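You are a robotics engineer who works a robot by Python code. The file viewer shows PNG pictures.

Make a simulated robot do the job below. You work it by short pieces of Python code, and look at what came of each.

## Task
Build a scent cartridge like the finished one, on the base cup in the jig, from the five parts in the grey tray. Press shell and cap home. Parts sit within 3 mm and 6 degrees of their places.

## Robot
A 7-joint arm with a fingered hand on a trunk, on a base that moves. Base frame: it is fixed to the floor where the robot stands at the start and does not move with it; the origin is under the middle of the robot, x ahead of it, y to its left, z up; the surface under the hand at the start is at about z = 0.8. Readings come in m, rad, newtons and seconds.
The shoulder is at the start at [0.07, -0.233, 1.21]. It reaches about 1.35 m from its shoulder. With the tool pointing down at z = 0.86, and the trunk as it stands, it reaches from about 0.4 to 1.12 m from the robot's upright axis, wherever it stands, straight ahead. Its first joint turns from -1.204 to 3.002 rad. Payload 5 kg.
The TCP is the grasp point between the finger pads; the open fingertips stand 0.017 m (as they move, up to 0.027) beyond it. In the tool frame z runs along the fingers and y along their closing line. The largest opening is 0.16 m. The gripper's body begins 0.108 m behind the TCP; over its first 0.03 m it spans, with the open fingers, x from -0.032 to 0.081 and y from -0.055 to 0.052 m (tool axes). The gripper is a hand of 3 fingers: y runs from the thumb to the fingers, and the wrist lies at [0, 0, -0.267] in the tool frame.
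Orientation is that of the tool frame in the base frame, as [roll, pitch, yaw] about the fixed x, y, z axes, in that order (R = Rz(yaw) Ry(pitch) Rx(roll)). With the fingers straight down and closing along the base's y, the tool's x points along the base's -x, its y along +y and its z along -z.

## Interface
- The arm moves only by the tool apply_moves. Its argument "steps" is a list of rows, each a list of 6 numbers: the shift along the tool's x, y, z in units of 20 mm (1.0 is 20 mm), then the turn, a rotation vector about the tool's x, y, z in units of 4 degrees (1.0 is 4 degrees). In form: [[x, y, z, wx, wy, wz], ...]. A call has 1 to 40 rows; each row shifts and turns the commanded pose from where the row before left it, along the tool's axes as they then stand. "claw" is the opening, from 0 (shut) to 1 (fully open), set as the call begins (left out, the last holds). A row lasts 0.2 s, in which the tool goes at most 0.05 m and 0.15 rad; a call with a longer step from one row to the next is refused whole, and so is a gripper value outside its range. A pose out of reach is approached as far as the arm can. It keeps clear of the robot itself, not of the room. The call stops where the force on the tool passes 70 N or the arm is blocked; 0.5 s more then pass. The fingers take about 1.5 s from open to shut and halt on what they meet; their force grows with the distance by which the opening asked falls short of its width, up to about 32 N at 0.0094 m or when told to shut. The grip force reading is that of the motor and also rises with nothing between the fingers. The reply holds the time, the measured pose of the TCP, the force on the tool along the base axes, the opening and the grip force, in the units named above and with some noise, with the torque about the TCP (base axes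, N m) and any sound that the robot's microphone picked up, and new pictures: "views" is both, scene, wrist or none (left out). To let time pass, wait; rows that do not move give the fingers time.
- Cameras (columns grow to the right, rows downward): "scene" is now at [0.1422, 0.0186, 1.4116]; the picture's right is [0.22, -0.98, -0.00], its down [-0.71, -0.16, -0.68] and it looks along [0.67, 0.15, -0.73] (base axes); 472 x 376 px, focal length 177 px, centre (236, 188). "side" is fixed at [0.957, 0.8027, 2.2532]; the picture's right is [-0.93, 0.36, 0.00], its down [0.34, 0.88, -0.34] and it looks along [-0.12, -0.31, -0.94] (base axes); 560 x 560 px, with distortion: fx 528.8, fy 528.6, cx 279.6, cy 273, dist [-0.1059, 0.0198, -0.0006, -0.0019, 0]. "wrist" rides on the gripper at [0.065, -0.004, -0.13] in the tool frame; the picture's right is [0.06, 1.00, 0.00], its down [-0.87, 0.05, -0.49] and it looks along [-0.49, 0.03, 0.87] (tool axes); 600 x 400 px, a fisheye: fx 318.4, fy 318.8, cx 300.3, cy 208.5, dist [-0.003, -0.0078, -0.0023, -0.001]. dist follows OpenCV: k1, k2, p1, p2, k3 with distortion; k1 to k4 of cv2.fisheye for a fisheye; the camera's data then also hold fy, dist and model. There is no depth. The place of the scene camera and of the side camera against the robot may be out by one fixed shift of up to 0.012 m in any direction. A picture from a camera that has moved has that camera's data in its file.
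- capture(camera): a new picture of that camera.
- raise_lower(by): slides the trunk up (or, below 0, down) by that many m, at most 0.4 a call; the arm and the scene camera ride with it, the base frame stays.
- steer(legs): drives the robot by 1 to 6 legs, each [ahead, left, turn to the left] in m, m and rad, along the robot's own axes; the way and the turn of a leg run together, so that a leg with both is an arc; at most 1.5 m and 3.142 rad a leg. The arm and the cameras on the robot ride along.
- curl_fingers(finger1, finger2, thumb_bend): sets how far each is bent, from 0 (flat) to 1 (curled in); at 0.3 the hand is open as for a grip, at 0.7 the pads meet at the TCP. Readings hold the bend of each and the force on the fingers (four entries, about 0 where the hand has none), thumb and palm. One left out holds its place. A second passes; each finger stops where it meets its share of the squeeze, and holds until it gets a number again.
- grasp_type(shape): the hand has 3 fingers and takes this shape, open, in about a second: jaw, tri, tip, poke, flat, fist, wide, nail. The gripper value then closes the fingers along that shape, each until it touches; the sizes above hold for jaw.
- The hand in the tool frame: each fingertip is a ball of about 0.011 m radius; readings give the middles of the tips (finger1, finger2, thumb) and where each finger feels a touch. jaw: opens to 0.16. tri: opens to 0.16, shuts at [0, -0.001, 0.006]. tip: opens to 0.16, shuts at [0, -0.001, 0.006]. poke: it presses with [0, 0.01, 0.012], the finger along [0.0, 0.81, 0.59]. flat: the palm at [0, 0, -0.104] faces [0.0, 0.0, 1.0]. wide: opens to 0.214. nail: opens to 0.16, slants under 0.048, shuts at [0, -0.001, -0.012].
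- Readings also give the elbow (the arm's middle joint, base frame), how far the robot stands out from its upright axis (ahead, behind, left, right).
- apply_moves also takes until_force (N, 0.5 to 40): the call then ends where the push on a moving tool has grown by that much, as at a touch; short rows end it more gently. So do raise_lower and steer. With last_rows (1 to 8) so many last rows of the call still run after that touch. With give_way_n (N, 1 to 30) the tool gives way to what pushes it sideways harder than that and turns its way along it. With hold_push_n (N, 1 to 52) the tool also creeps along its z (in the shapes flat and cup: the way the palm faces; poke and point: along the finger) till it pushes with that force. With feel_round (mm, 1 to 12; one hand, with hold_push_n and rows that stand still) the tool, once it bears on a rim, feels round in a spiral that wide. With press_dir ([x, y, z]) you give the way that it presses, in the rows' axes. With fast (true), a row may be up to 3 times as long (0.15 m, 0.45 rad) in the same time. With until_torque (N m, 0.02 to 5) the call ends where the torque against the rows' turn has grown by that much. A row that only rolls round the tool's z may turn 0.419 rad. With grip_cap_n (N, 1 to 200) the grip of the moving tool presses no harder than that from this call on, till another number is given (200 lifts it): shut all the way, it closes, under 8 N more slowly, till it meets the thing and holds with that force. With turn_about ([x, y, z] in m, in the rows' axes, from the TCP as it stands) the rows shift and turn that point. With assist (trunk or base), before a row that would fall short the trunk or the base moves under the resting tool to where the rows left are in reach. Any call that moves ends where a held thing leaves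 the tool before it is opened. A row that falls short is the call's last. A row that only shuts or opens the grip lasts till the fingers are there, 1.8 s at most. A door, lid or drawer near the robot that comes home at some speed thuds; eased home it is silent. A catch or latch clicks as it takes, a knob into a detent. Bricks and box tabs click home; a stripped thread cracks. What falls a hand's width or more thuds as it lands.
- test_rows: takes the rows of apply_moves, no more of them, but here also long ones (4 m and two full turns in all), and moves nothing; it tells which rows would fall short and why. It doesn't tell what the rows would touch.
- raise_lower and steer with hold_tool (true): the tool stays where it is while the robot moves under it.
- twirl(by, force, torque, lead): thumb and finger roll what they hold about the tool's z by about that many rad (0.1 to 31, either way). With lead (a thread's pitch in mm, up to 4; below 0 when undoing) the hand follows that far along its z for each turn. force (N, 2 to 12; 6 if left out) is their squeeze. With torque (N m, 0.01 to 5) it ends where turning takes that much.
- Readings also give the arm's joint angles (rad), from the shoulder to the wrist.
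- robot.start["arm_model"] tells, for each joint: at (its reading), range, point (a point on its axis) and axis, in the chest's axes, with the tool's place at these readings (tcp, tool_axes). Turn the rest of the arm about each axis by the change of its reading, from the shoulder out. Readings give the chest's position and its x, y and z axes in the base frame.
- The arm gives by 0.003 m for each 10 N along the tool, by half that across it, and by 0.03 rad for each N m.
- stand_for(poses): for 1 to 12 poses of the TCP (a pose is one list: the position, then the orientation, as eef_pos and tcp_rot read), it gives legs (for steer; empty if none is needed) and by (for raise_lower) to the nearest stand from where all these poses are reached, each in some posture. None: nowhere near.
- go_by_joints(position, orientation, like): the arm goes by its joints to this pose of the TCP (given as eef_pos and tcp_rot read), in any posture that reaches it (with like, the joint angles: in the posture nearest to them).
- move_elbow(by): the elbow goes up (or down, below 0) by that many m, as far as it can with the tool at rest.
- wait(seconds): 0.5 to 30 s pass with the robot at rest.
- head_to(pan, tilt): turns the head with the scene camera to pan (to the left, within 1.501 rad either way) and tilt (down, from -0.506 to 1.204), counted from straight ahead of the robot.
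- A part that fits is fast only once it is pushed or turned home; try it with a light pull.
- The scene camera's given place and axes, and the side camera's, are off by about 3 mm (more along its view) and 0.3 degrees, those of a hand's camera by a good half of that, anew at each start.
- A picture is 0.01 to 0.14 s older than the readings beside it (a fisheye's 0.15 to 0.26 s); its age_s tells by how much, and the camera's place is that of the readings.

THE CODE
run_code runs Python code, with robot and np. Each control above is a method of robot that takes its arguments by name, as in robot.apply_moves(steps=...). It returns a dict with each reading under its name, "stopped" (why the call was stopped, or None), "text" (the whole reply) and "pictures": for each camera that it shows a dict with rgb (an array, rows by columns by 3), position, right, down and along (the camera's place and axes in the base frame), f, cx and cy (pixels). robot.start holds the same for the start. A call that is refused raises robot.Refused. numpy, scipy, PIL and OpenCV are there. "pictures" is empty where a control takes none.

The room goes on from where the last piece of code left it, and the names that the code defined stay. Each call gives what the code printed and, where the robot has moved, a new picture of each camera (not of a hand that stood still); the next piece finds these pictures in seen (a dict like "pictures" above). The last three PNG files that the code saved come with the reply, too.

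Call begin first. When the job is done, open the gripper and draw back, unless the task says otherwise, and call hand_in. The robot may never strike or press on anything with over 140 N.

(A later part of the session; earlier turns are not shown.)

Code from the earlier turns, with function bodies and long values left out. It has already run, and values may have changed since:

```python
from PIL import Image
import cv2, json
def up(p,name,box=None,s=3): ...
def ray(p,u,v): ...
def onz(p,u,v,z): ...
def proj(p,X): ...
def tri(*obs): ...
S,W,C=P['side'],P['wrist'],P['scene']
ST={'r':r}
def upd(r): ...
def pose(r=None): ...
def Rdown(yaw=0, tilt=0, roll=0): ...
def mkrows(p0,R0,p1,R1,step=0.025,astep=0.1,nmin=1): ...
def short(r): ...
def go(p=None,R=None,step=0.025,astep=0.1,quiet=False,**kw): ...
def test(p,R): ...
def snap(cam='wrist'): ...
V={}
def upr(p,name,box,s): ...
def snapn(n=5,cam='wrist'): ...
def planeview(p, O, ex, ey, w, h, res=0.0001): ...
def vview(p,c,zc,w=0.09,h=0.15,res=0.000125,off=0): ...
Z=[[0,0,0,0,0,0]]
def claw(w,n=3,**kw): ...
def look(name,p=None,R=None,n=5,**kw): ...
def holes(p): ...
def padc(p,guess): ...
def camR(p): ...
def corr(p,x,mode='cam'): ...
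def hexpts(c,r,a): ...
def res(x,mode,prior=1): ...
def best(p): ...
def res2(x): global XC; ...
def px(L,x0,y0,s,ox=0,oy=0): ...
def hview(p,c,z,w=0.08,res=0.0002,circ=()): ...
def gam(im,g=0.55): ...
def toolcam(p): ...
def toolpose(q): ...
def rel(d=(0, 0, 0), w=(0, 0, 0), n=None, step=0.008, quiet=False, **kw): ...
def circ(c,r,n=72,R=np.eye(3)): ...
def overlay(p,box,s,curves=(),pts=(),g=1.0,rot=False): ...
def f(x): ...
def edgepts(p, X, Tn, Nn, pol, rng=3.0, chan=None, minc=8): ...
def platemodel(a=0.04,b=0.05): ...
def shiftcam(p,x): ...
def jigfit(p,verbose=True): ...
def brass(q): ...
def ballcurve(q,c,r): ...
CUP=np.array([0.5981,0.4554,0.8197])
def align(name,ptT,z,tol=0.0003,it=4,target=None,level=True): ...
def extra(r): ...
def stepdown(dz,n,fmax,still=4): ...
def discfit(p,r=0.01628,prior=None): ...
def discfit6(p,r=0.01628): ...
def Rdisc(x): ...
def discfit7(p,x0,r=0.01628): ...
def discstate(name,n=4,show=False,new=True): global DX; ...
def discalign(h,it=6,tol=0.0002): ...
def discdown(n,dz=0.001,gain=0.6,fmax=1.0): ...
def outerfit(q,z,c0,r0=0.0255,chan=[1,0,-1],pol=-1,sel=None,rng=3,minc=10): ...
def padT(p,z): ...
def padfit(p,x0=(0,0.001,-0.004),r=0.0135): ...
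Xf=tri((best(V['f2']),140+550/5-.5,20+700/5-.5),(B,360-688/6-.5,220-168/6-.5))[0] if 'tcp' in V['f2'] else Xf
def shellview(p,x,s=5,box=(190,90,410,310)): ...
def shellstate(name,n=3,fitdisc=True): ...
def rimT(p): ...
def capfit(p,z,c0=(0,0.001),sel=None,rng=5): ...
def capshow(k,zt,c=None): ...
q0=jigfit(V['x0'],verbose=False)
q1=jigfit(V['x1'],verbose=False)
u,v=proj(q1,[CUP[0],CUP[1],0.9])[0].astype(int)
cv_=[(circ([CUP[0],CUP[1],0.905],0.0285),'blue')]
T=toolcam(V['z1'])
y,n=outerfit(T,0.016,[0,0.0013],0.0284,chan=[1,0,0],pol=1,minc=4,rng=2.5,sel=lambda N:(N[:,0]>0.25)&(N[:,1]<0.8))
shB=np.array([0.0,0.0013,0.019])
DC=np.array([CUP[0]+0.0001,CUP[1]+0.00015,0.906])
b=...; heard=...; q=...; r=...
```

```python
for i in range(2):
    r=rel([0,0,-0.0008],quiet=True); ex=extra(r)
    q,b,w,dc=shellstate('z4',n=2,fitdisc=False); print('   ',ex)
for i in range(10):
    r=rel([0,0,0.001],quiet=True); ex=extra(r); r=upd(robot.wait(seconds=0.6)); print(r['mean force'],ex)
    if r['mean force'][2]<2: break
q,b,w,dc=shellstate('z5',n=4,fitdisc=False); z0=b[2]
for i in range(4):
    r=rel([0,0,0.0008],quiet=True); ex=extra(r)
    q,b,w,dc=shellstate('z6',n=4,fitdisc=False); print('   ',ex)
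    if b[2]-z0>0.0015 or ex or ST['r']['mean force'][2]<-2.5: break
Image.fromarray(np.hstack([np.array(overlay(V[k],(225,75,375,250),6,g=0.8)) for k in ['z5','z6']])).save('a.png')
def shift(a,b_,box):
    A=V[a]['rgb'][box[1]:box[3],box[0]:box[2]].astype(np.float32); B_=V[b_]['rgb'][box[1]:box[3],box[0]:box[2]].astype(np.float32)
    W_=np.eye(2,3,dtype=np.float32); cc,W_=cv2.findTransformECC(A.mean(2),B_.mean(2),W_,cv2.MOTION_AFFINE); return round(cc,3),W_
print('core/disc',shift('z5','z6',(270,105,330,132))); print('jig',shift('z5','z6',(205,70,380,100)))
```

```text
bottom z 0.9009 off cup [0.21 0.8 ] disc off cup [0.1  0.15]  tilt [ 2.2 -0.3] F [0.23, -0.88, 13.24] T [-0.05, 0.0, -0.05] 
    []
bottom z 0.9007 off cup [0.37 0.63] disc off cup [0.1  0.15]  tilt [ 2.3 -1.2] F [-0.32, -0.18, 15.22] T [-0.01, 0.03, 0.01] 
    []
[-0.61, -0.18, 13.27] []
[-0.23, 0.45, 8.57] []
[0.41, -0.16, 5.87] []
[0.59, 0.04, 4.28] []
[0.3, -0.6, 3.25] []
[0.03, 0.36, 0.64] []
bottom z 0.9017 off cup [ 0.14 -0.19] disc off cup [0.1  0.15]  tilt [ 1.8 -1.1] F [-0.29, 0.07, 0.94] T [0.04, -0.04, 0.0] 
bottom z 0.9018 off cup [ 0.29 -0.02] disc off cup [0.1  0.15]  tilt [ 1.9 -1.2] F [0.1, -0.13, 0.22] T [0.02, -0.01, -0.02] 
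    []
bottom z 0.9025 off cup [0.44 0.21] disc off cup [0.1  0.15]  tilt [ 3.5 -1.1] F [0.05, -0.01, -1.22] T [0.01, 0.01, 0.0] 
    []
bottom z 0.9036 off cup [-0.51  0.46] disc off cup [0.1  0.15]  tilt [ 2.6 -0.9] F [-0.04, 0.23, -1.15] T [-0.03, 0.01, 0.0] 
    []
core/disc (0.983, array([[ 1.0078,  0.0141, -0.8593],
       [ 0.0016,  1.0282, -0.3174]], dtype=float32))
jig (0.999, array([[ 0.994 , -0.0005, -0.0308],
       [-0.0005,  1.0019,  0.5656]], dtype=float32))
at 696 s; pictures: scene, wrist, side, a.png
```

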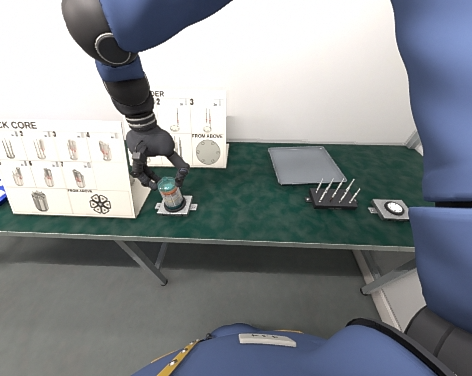

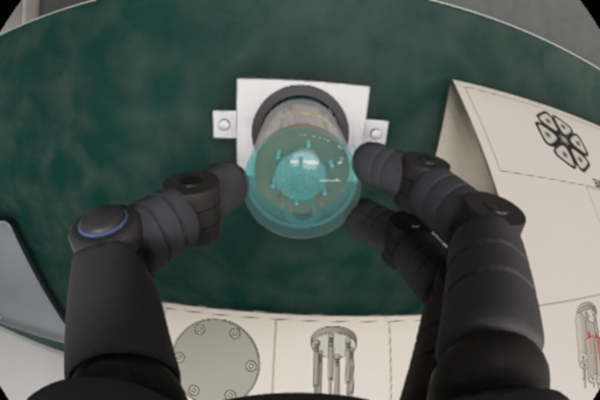

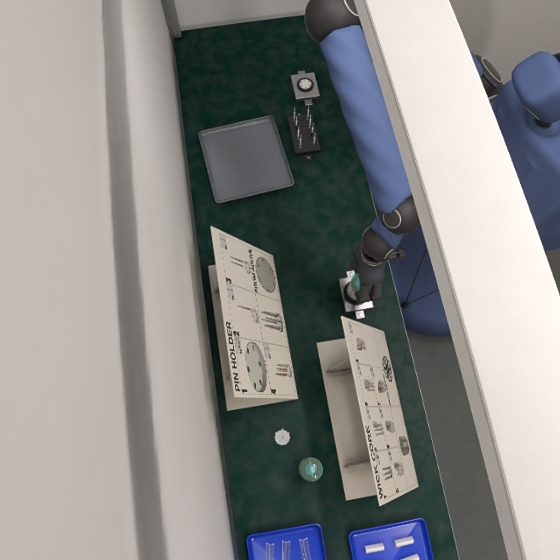

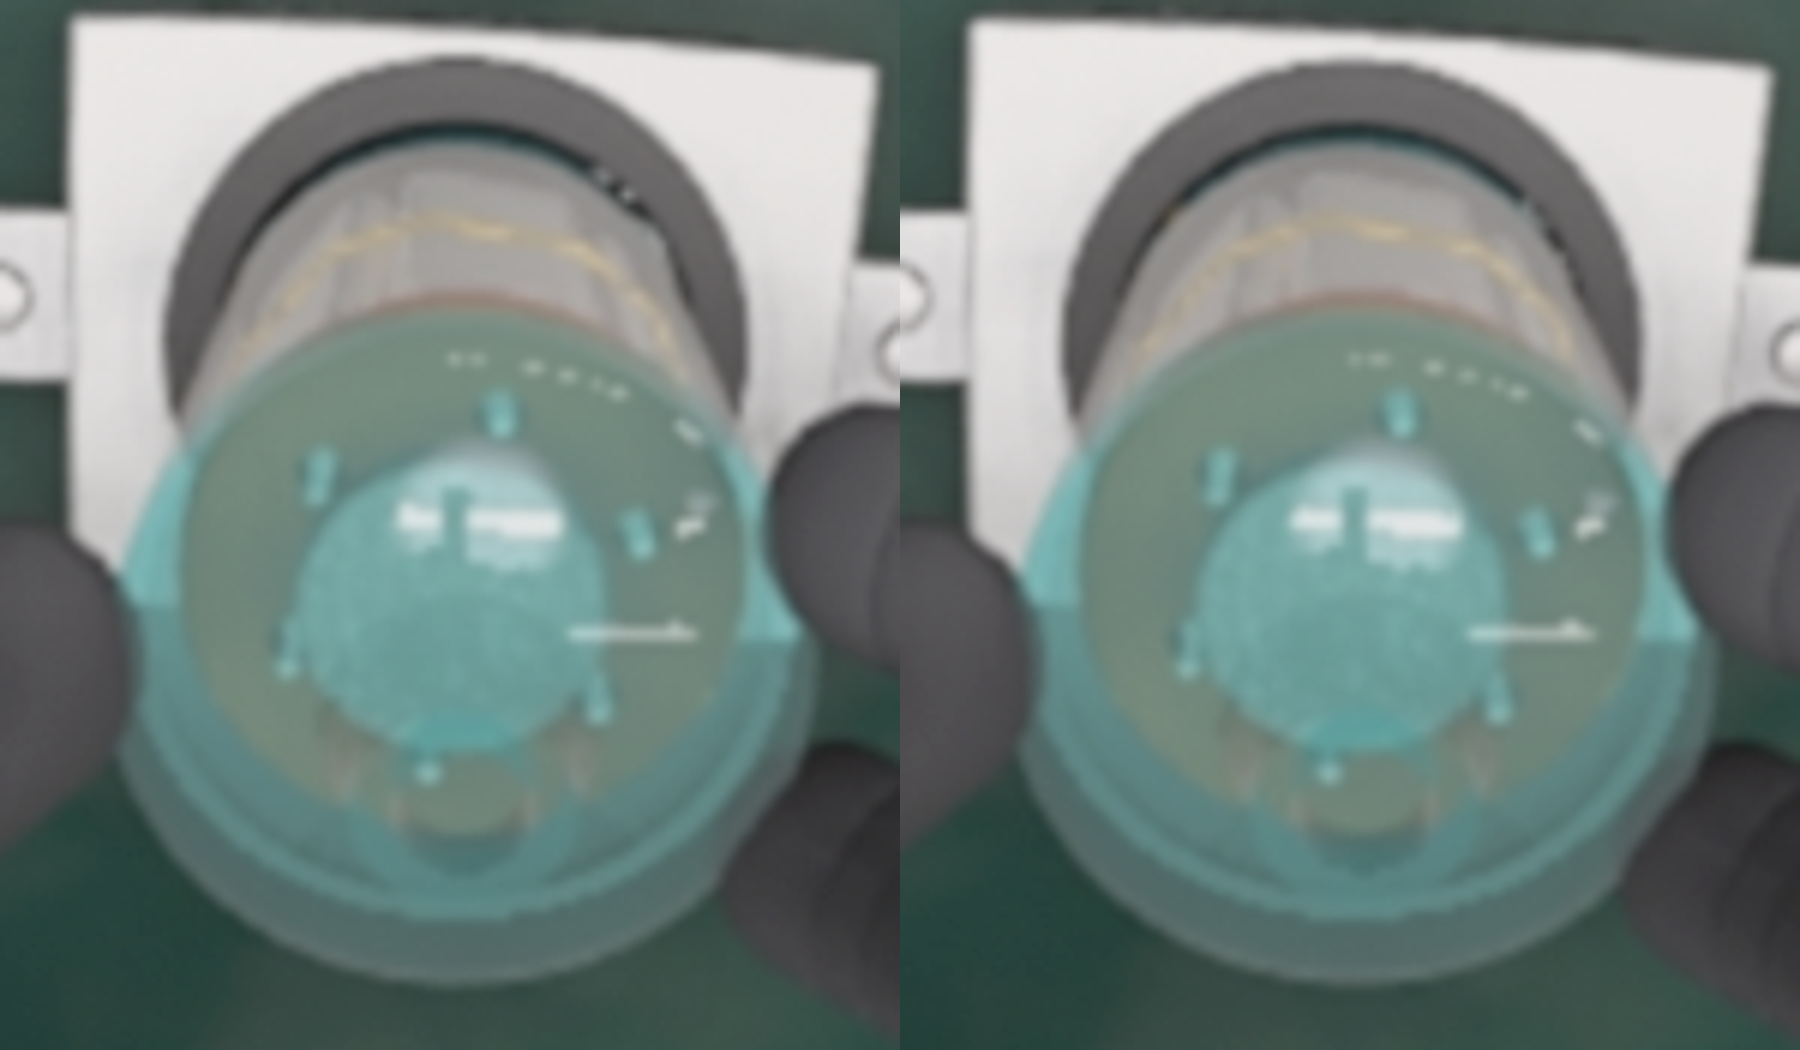

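```python
for i in range(8):
    e=CUP[:2]-b[:2]
    r=rel(np.r_[e*0.3,-0.0008],quiet=True); ex=extra(r)
    q,b,w,dc=shellstate('z7',n=2,fitdisc=False)
    if ST['r']['mean force'][2]>2.5: break
rel([0,0,0.0004],quiet=True)
r=upd(robot.apply_moves(steps=Z*4,claw=0.058/0.16)); print(short(r),extra(r))
r=upd(robot.apply_moves(steps=Z*4,claw=0.085/0.16)); print(short(r),extra(r))
rel([0,0,0.06],quiet=True)
look('o1',[0.655,0.443,0.98],Rdown(-11.4,0),n=6,step=0.012)
go([0.55,0.46,0.985],Rdown(-11.4,0),step=0.012)
look('o2',[0.53,0.468,0.93],Rdown(-11.4,-45),step=0.012,astep=0.07,n=6)
q=jigfit(V['o2']); B=best(V['f3'])
a=vview(dict(q,rgb=gam(q['rgb'],0.7)),CUP,0.8772,h=0.14); b_=vview(dict(B,rgb=gam(B['rgb'],0.7)),Xf,0.862,h=0.14)
Image.fromarray(np.hstack([a,b_])).save('a.png')
q=jigfit(V['o1']); u,v=proj(q,[CUP[0],CUP[1],0.9])[0].astype(int)
Image.fromarray(np.hstack([np.array(overlay(q,(u-55,v-55,u+55,v+55),7,curves=[(circ([CUP[0],CUP[1],0.914],0.0285),'blue'),(circ([CUP[0],CUP[1],0.900],0.0135),'red')])),np.array(overlay(V['f1'],(246,21,356,131),7))])).save('b.png')
```

```text
bottom z 0.9033 off cup [ 0.5  -0.49] disc off cup [0.1  0.15]  tilt [ 0.3 -1.5] F [0.07, 0.64, -1.12] T [0.04, -0.05, 0.01] 
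bottom z 0.9027 off cup [-0.31  0.17] disc off cup [0.1  0.15]  tilt [ 2.5 -0.5] F [0.27, -0.06, -0.72] T [0.01, -0.01, 0.02] 
bottom z 0.9027 off cup [-0.31  0.27] disc off cup [0.1  0.15]  tilt [ 3.5 -0.7] F [-0.24, 0.03, -0.85] T [0.0, -0.01, -0.01] 
bottom z 0.9024 off cup [-0.19  0.27] disc off cup [0.1  0.15]  tilt [ 2.4 -0.6] F [-0.11, -0.66, 2.0] T [0.02, 0.04, 0.03] 
bottom z 0.9015 off cup [0.13 0.13] disc off cup [0.1  0.15]  tilt [ 1.1 -1.3] F [-0.07, -0.77, 5.47] T [0.06, 0.02, 0.01] 
t706.1 pos [0.599, 0.4542, 0.92] rot [-3.138, 0.0, 2.94] F [-0.1, 0.1, 0.2] T [-0.02, -0.02, -0.03] w 0.0576 ff 0.1 stop None []
t707.5 pos [0.5991, 0.4542, 0.92] rot [-3.138, 0.0, 2.94] F [0.6, 0.6, 0.1] T [0.01, 0.02, 0.03] w 0.0838 ff 0.1 stop None []
t711.2 pos [0.6527, 0.4432, 0.9803] rot [-3.14, -0.004, 2.947] F [-0.5, -0.3, -0.5] T [0.01, 0.05, -0.02] w 0.0838 ff 0.2 stop None
t714.5 pos [0.5498, 0.4597, 0.9855] rot [3.141, 0.003, 2.937] F [0.0, 0.4, 0.6] T [0.0, 0.01, 0.01] w 0.0838 ff 0.0 stop None
t717.4 pos [0.531, 0.4671, 0.9346] rot [3.137, 0.717, 2.948] F [0.5, -0.5, -0.3] T [0.0, -0.03, 0.0] w 0.0838 ff 0.1 stop None
jigfit n 43 shift mm [-0.0743  0.2471  0.2648] rot mrad [1.9376 0.392  1.0452] bias 0.15 rms 0.13
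jigfit n 68 shift mm [-0.446   0.1691  0.312 ] rot mrad [ 0.1212  0.493  -0.0496] bias -0.25 rms 0.13
at 718 s; pictures: scene, wrist, side, a.png, b.png
```

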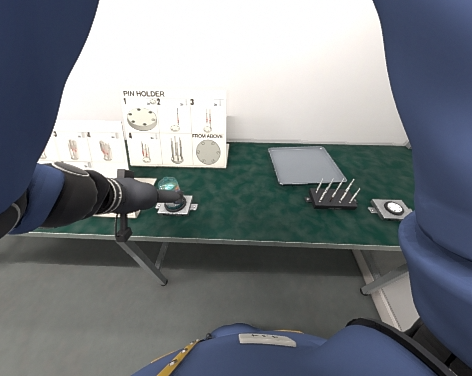

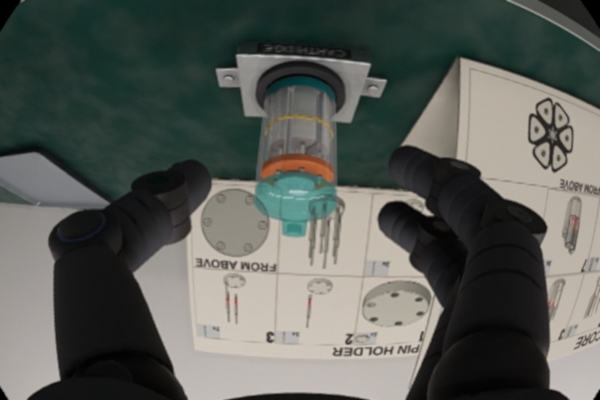

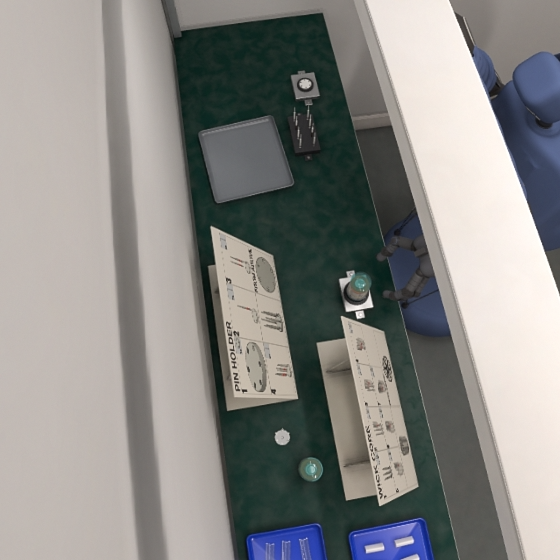

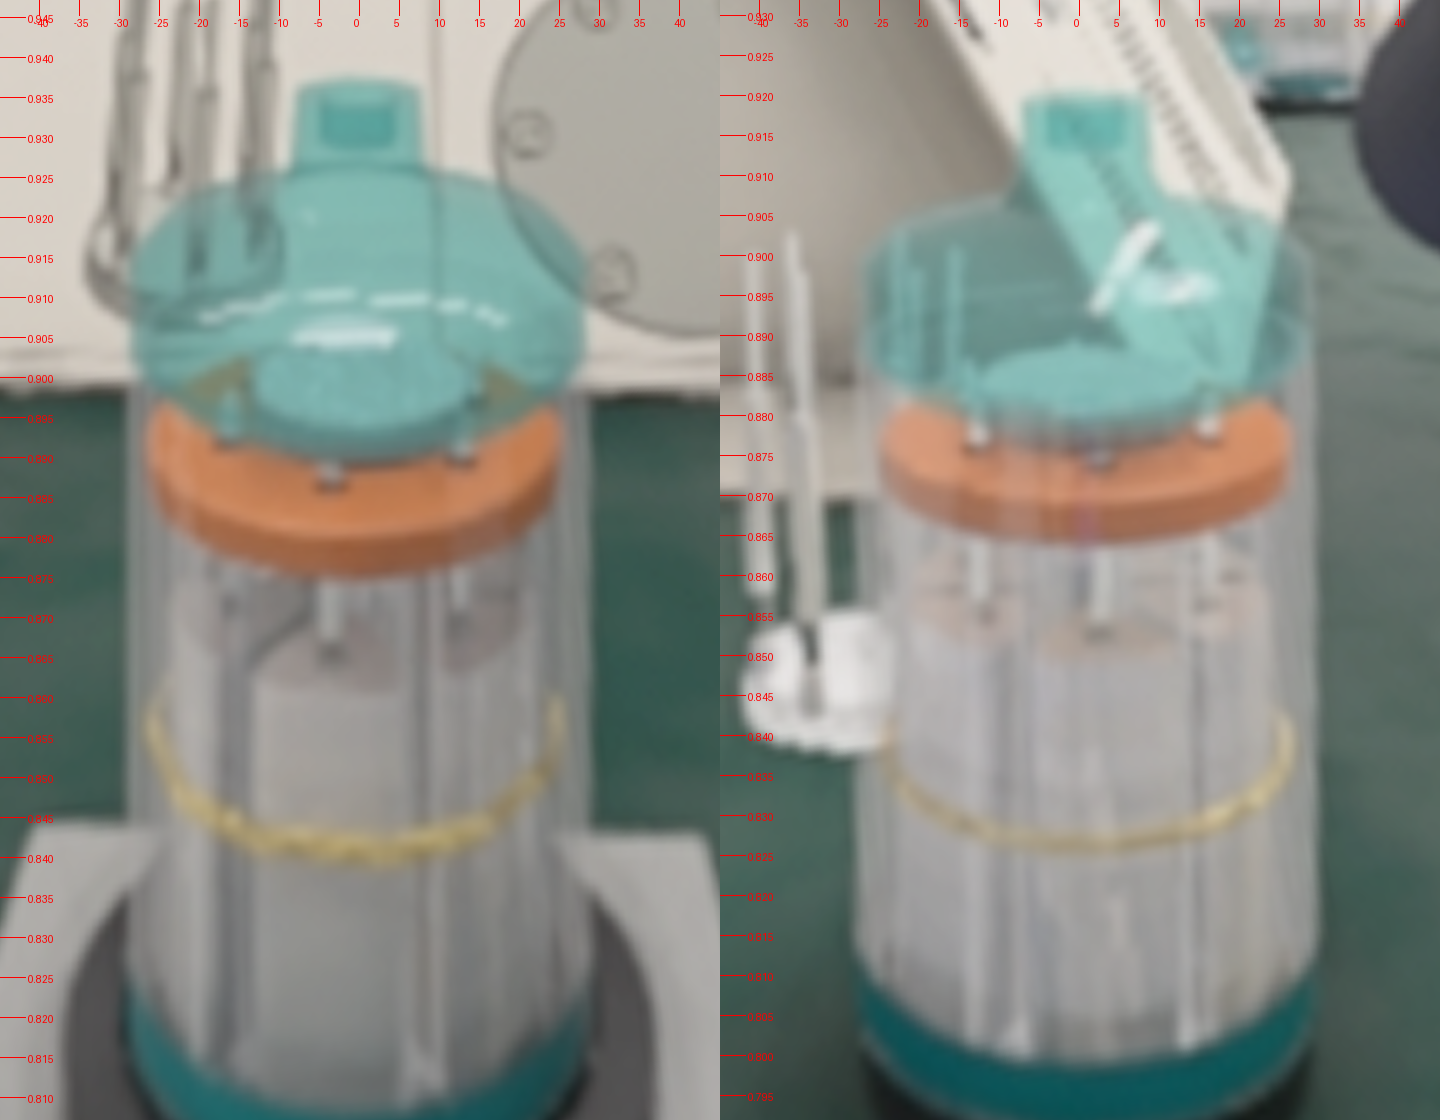

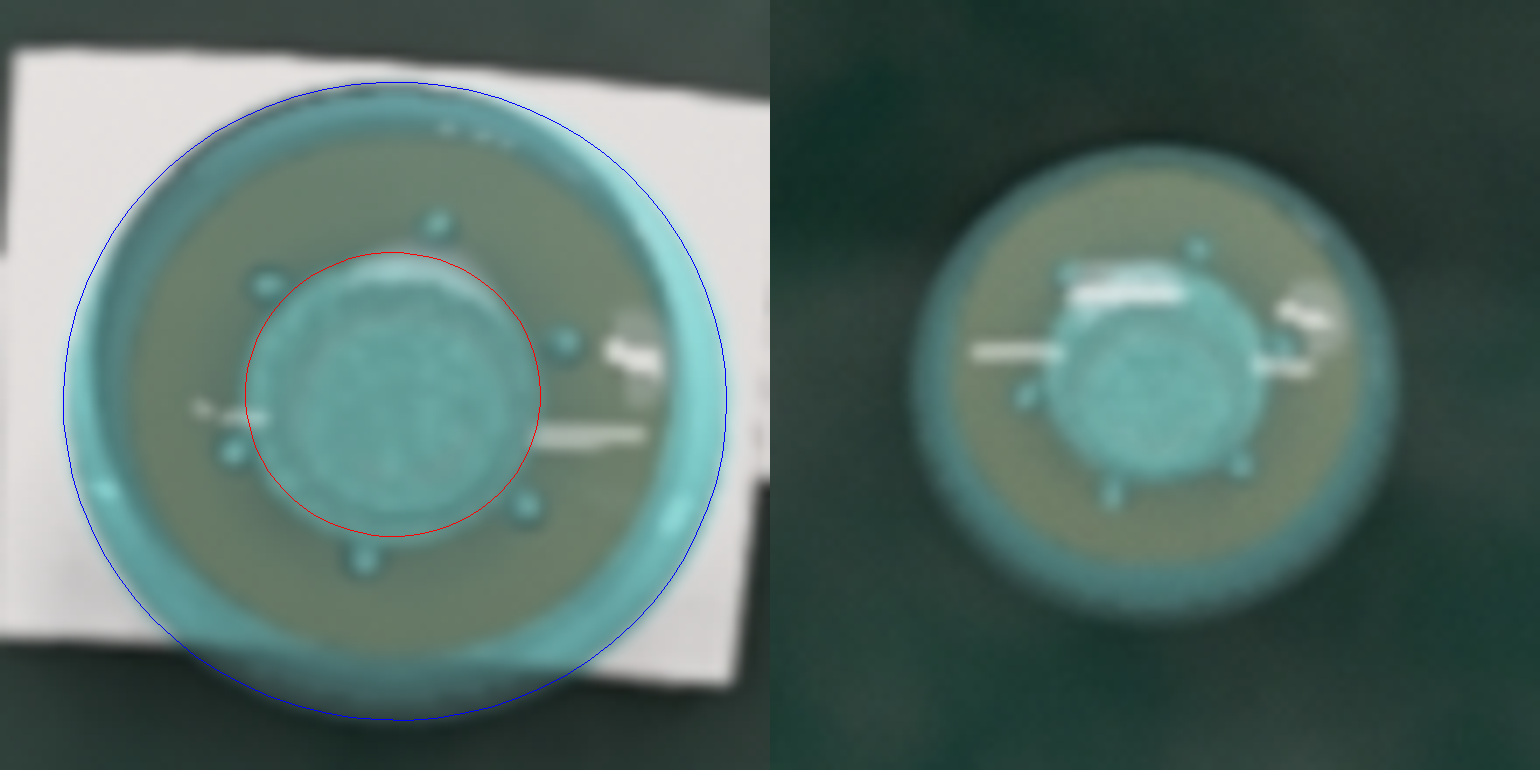

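```python
go([0.51,0.44,1.02],Rdown(-11.4,-15),step=0.012,astep=0.07)
go([0.52,0.20,1.10],Rdown(-11.4,0))
r=upd(robot.apply_moves(steps=Z*5,claw=1.0,grip_cap_n=200)); r=upd(robot.wait(seconds=2)); print(short(r),extra(r))
s=snap('side')
up(np.hstack([S['rgb'][50:560,180:440],s['rgb'][50:560,180:440]]),'a.png',None,2.6)
```

```text
t720.4 pos [0.5105, 0.44, 1.0207] rot [3.137, 0.265, 2.942] F [0.7, 0.0, 0.7] T [0.0, -0.02, -0.02] w 0.0838 ff 0.1 stop None
t723.2 pos [0.5222, 0.2016, 1.0997] rot [-3.135, -0.002, 2.937] F [0.3, 0.0, 0.8] T [-0.02, 0.01, 0.03] w 0.0839 ff 0.0 stop None
t727.2 pos [0.5199, 0.2004, 1.1] rot [-3.137, -0.004, 2.938] F [-0.3, 0.5, 0.2] T [0.01, 0.01, -0.02] w 0.1594 ff 0.1 stop None []
at 727 s; pictures: scene, wrist, side, a.png
```

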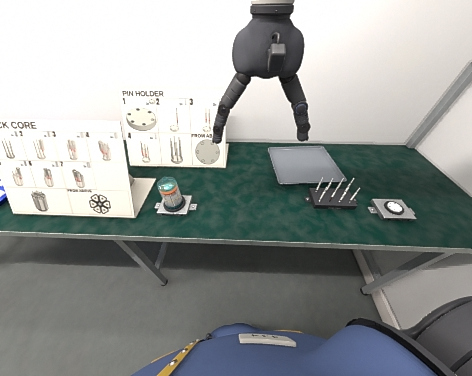

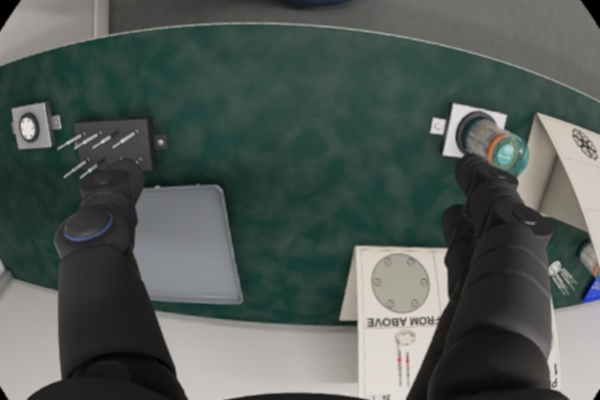

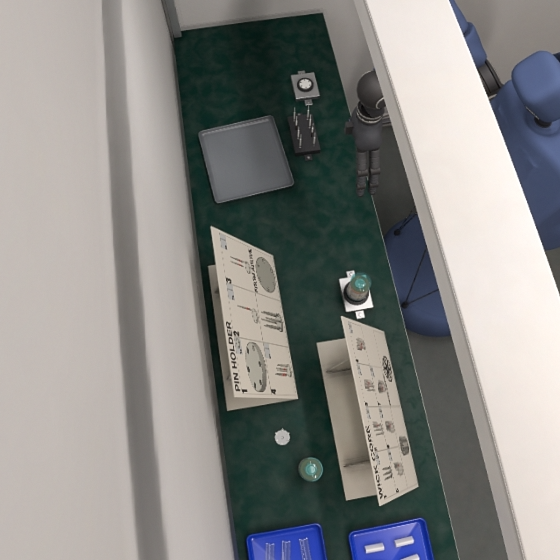

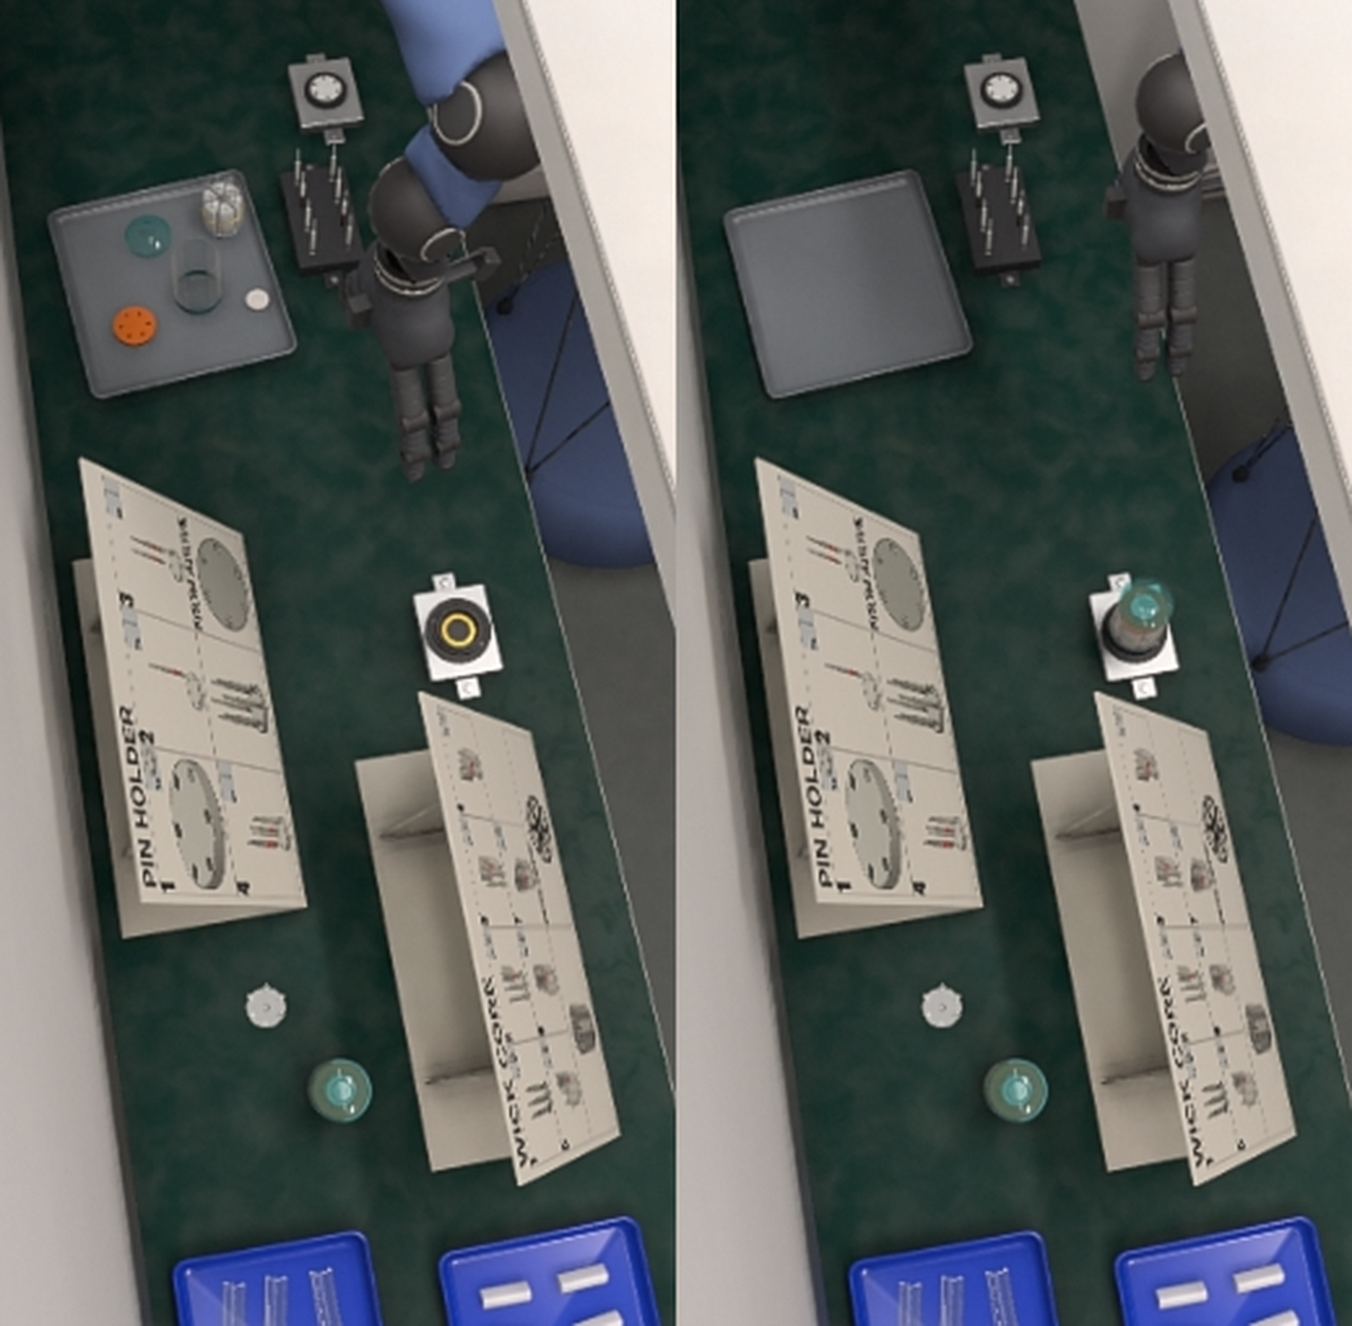

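Request:
hand_in()

```text
Handed in.
```

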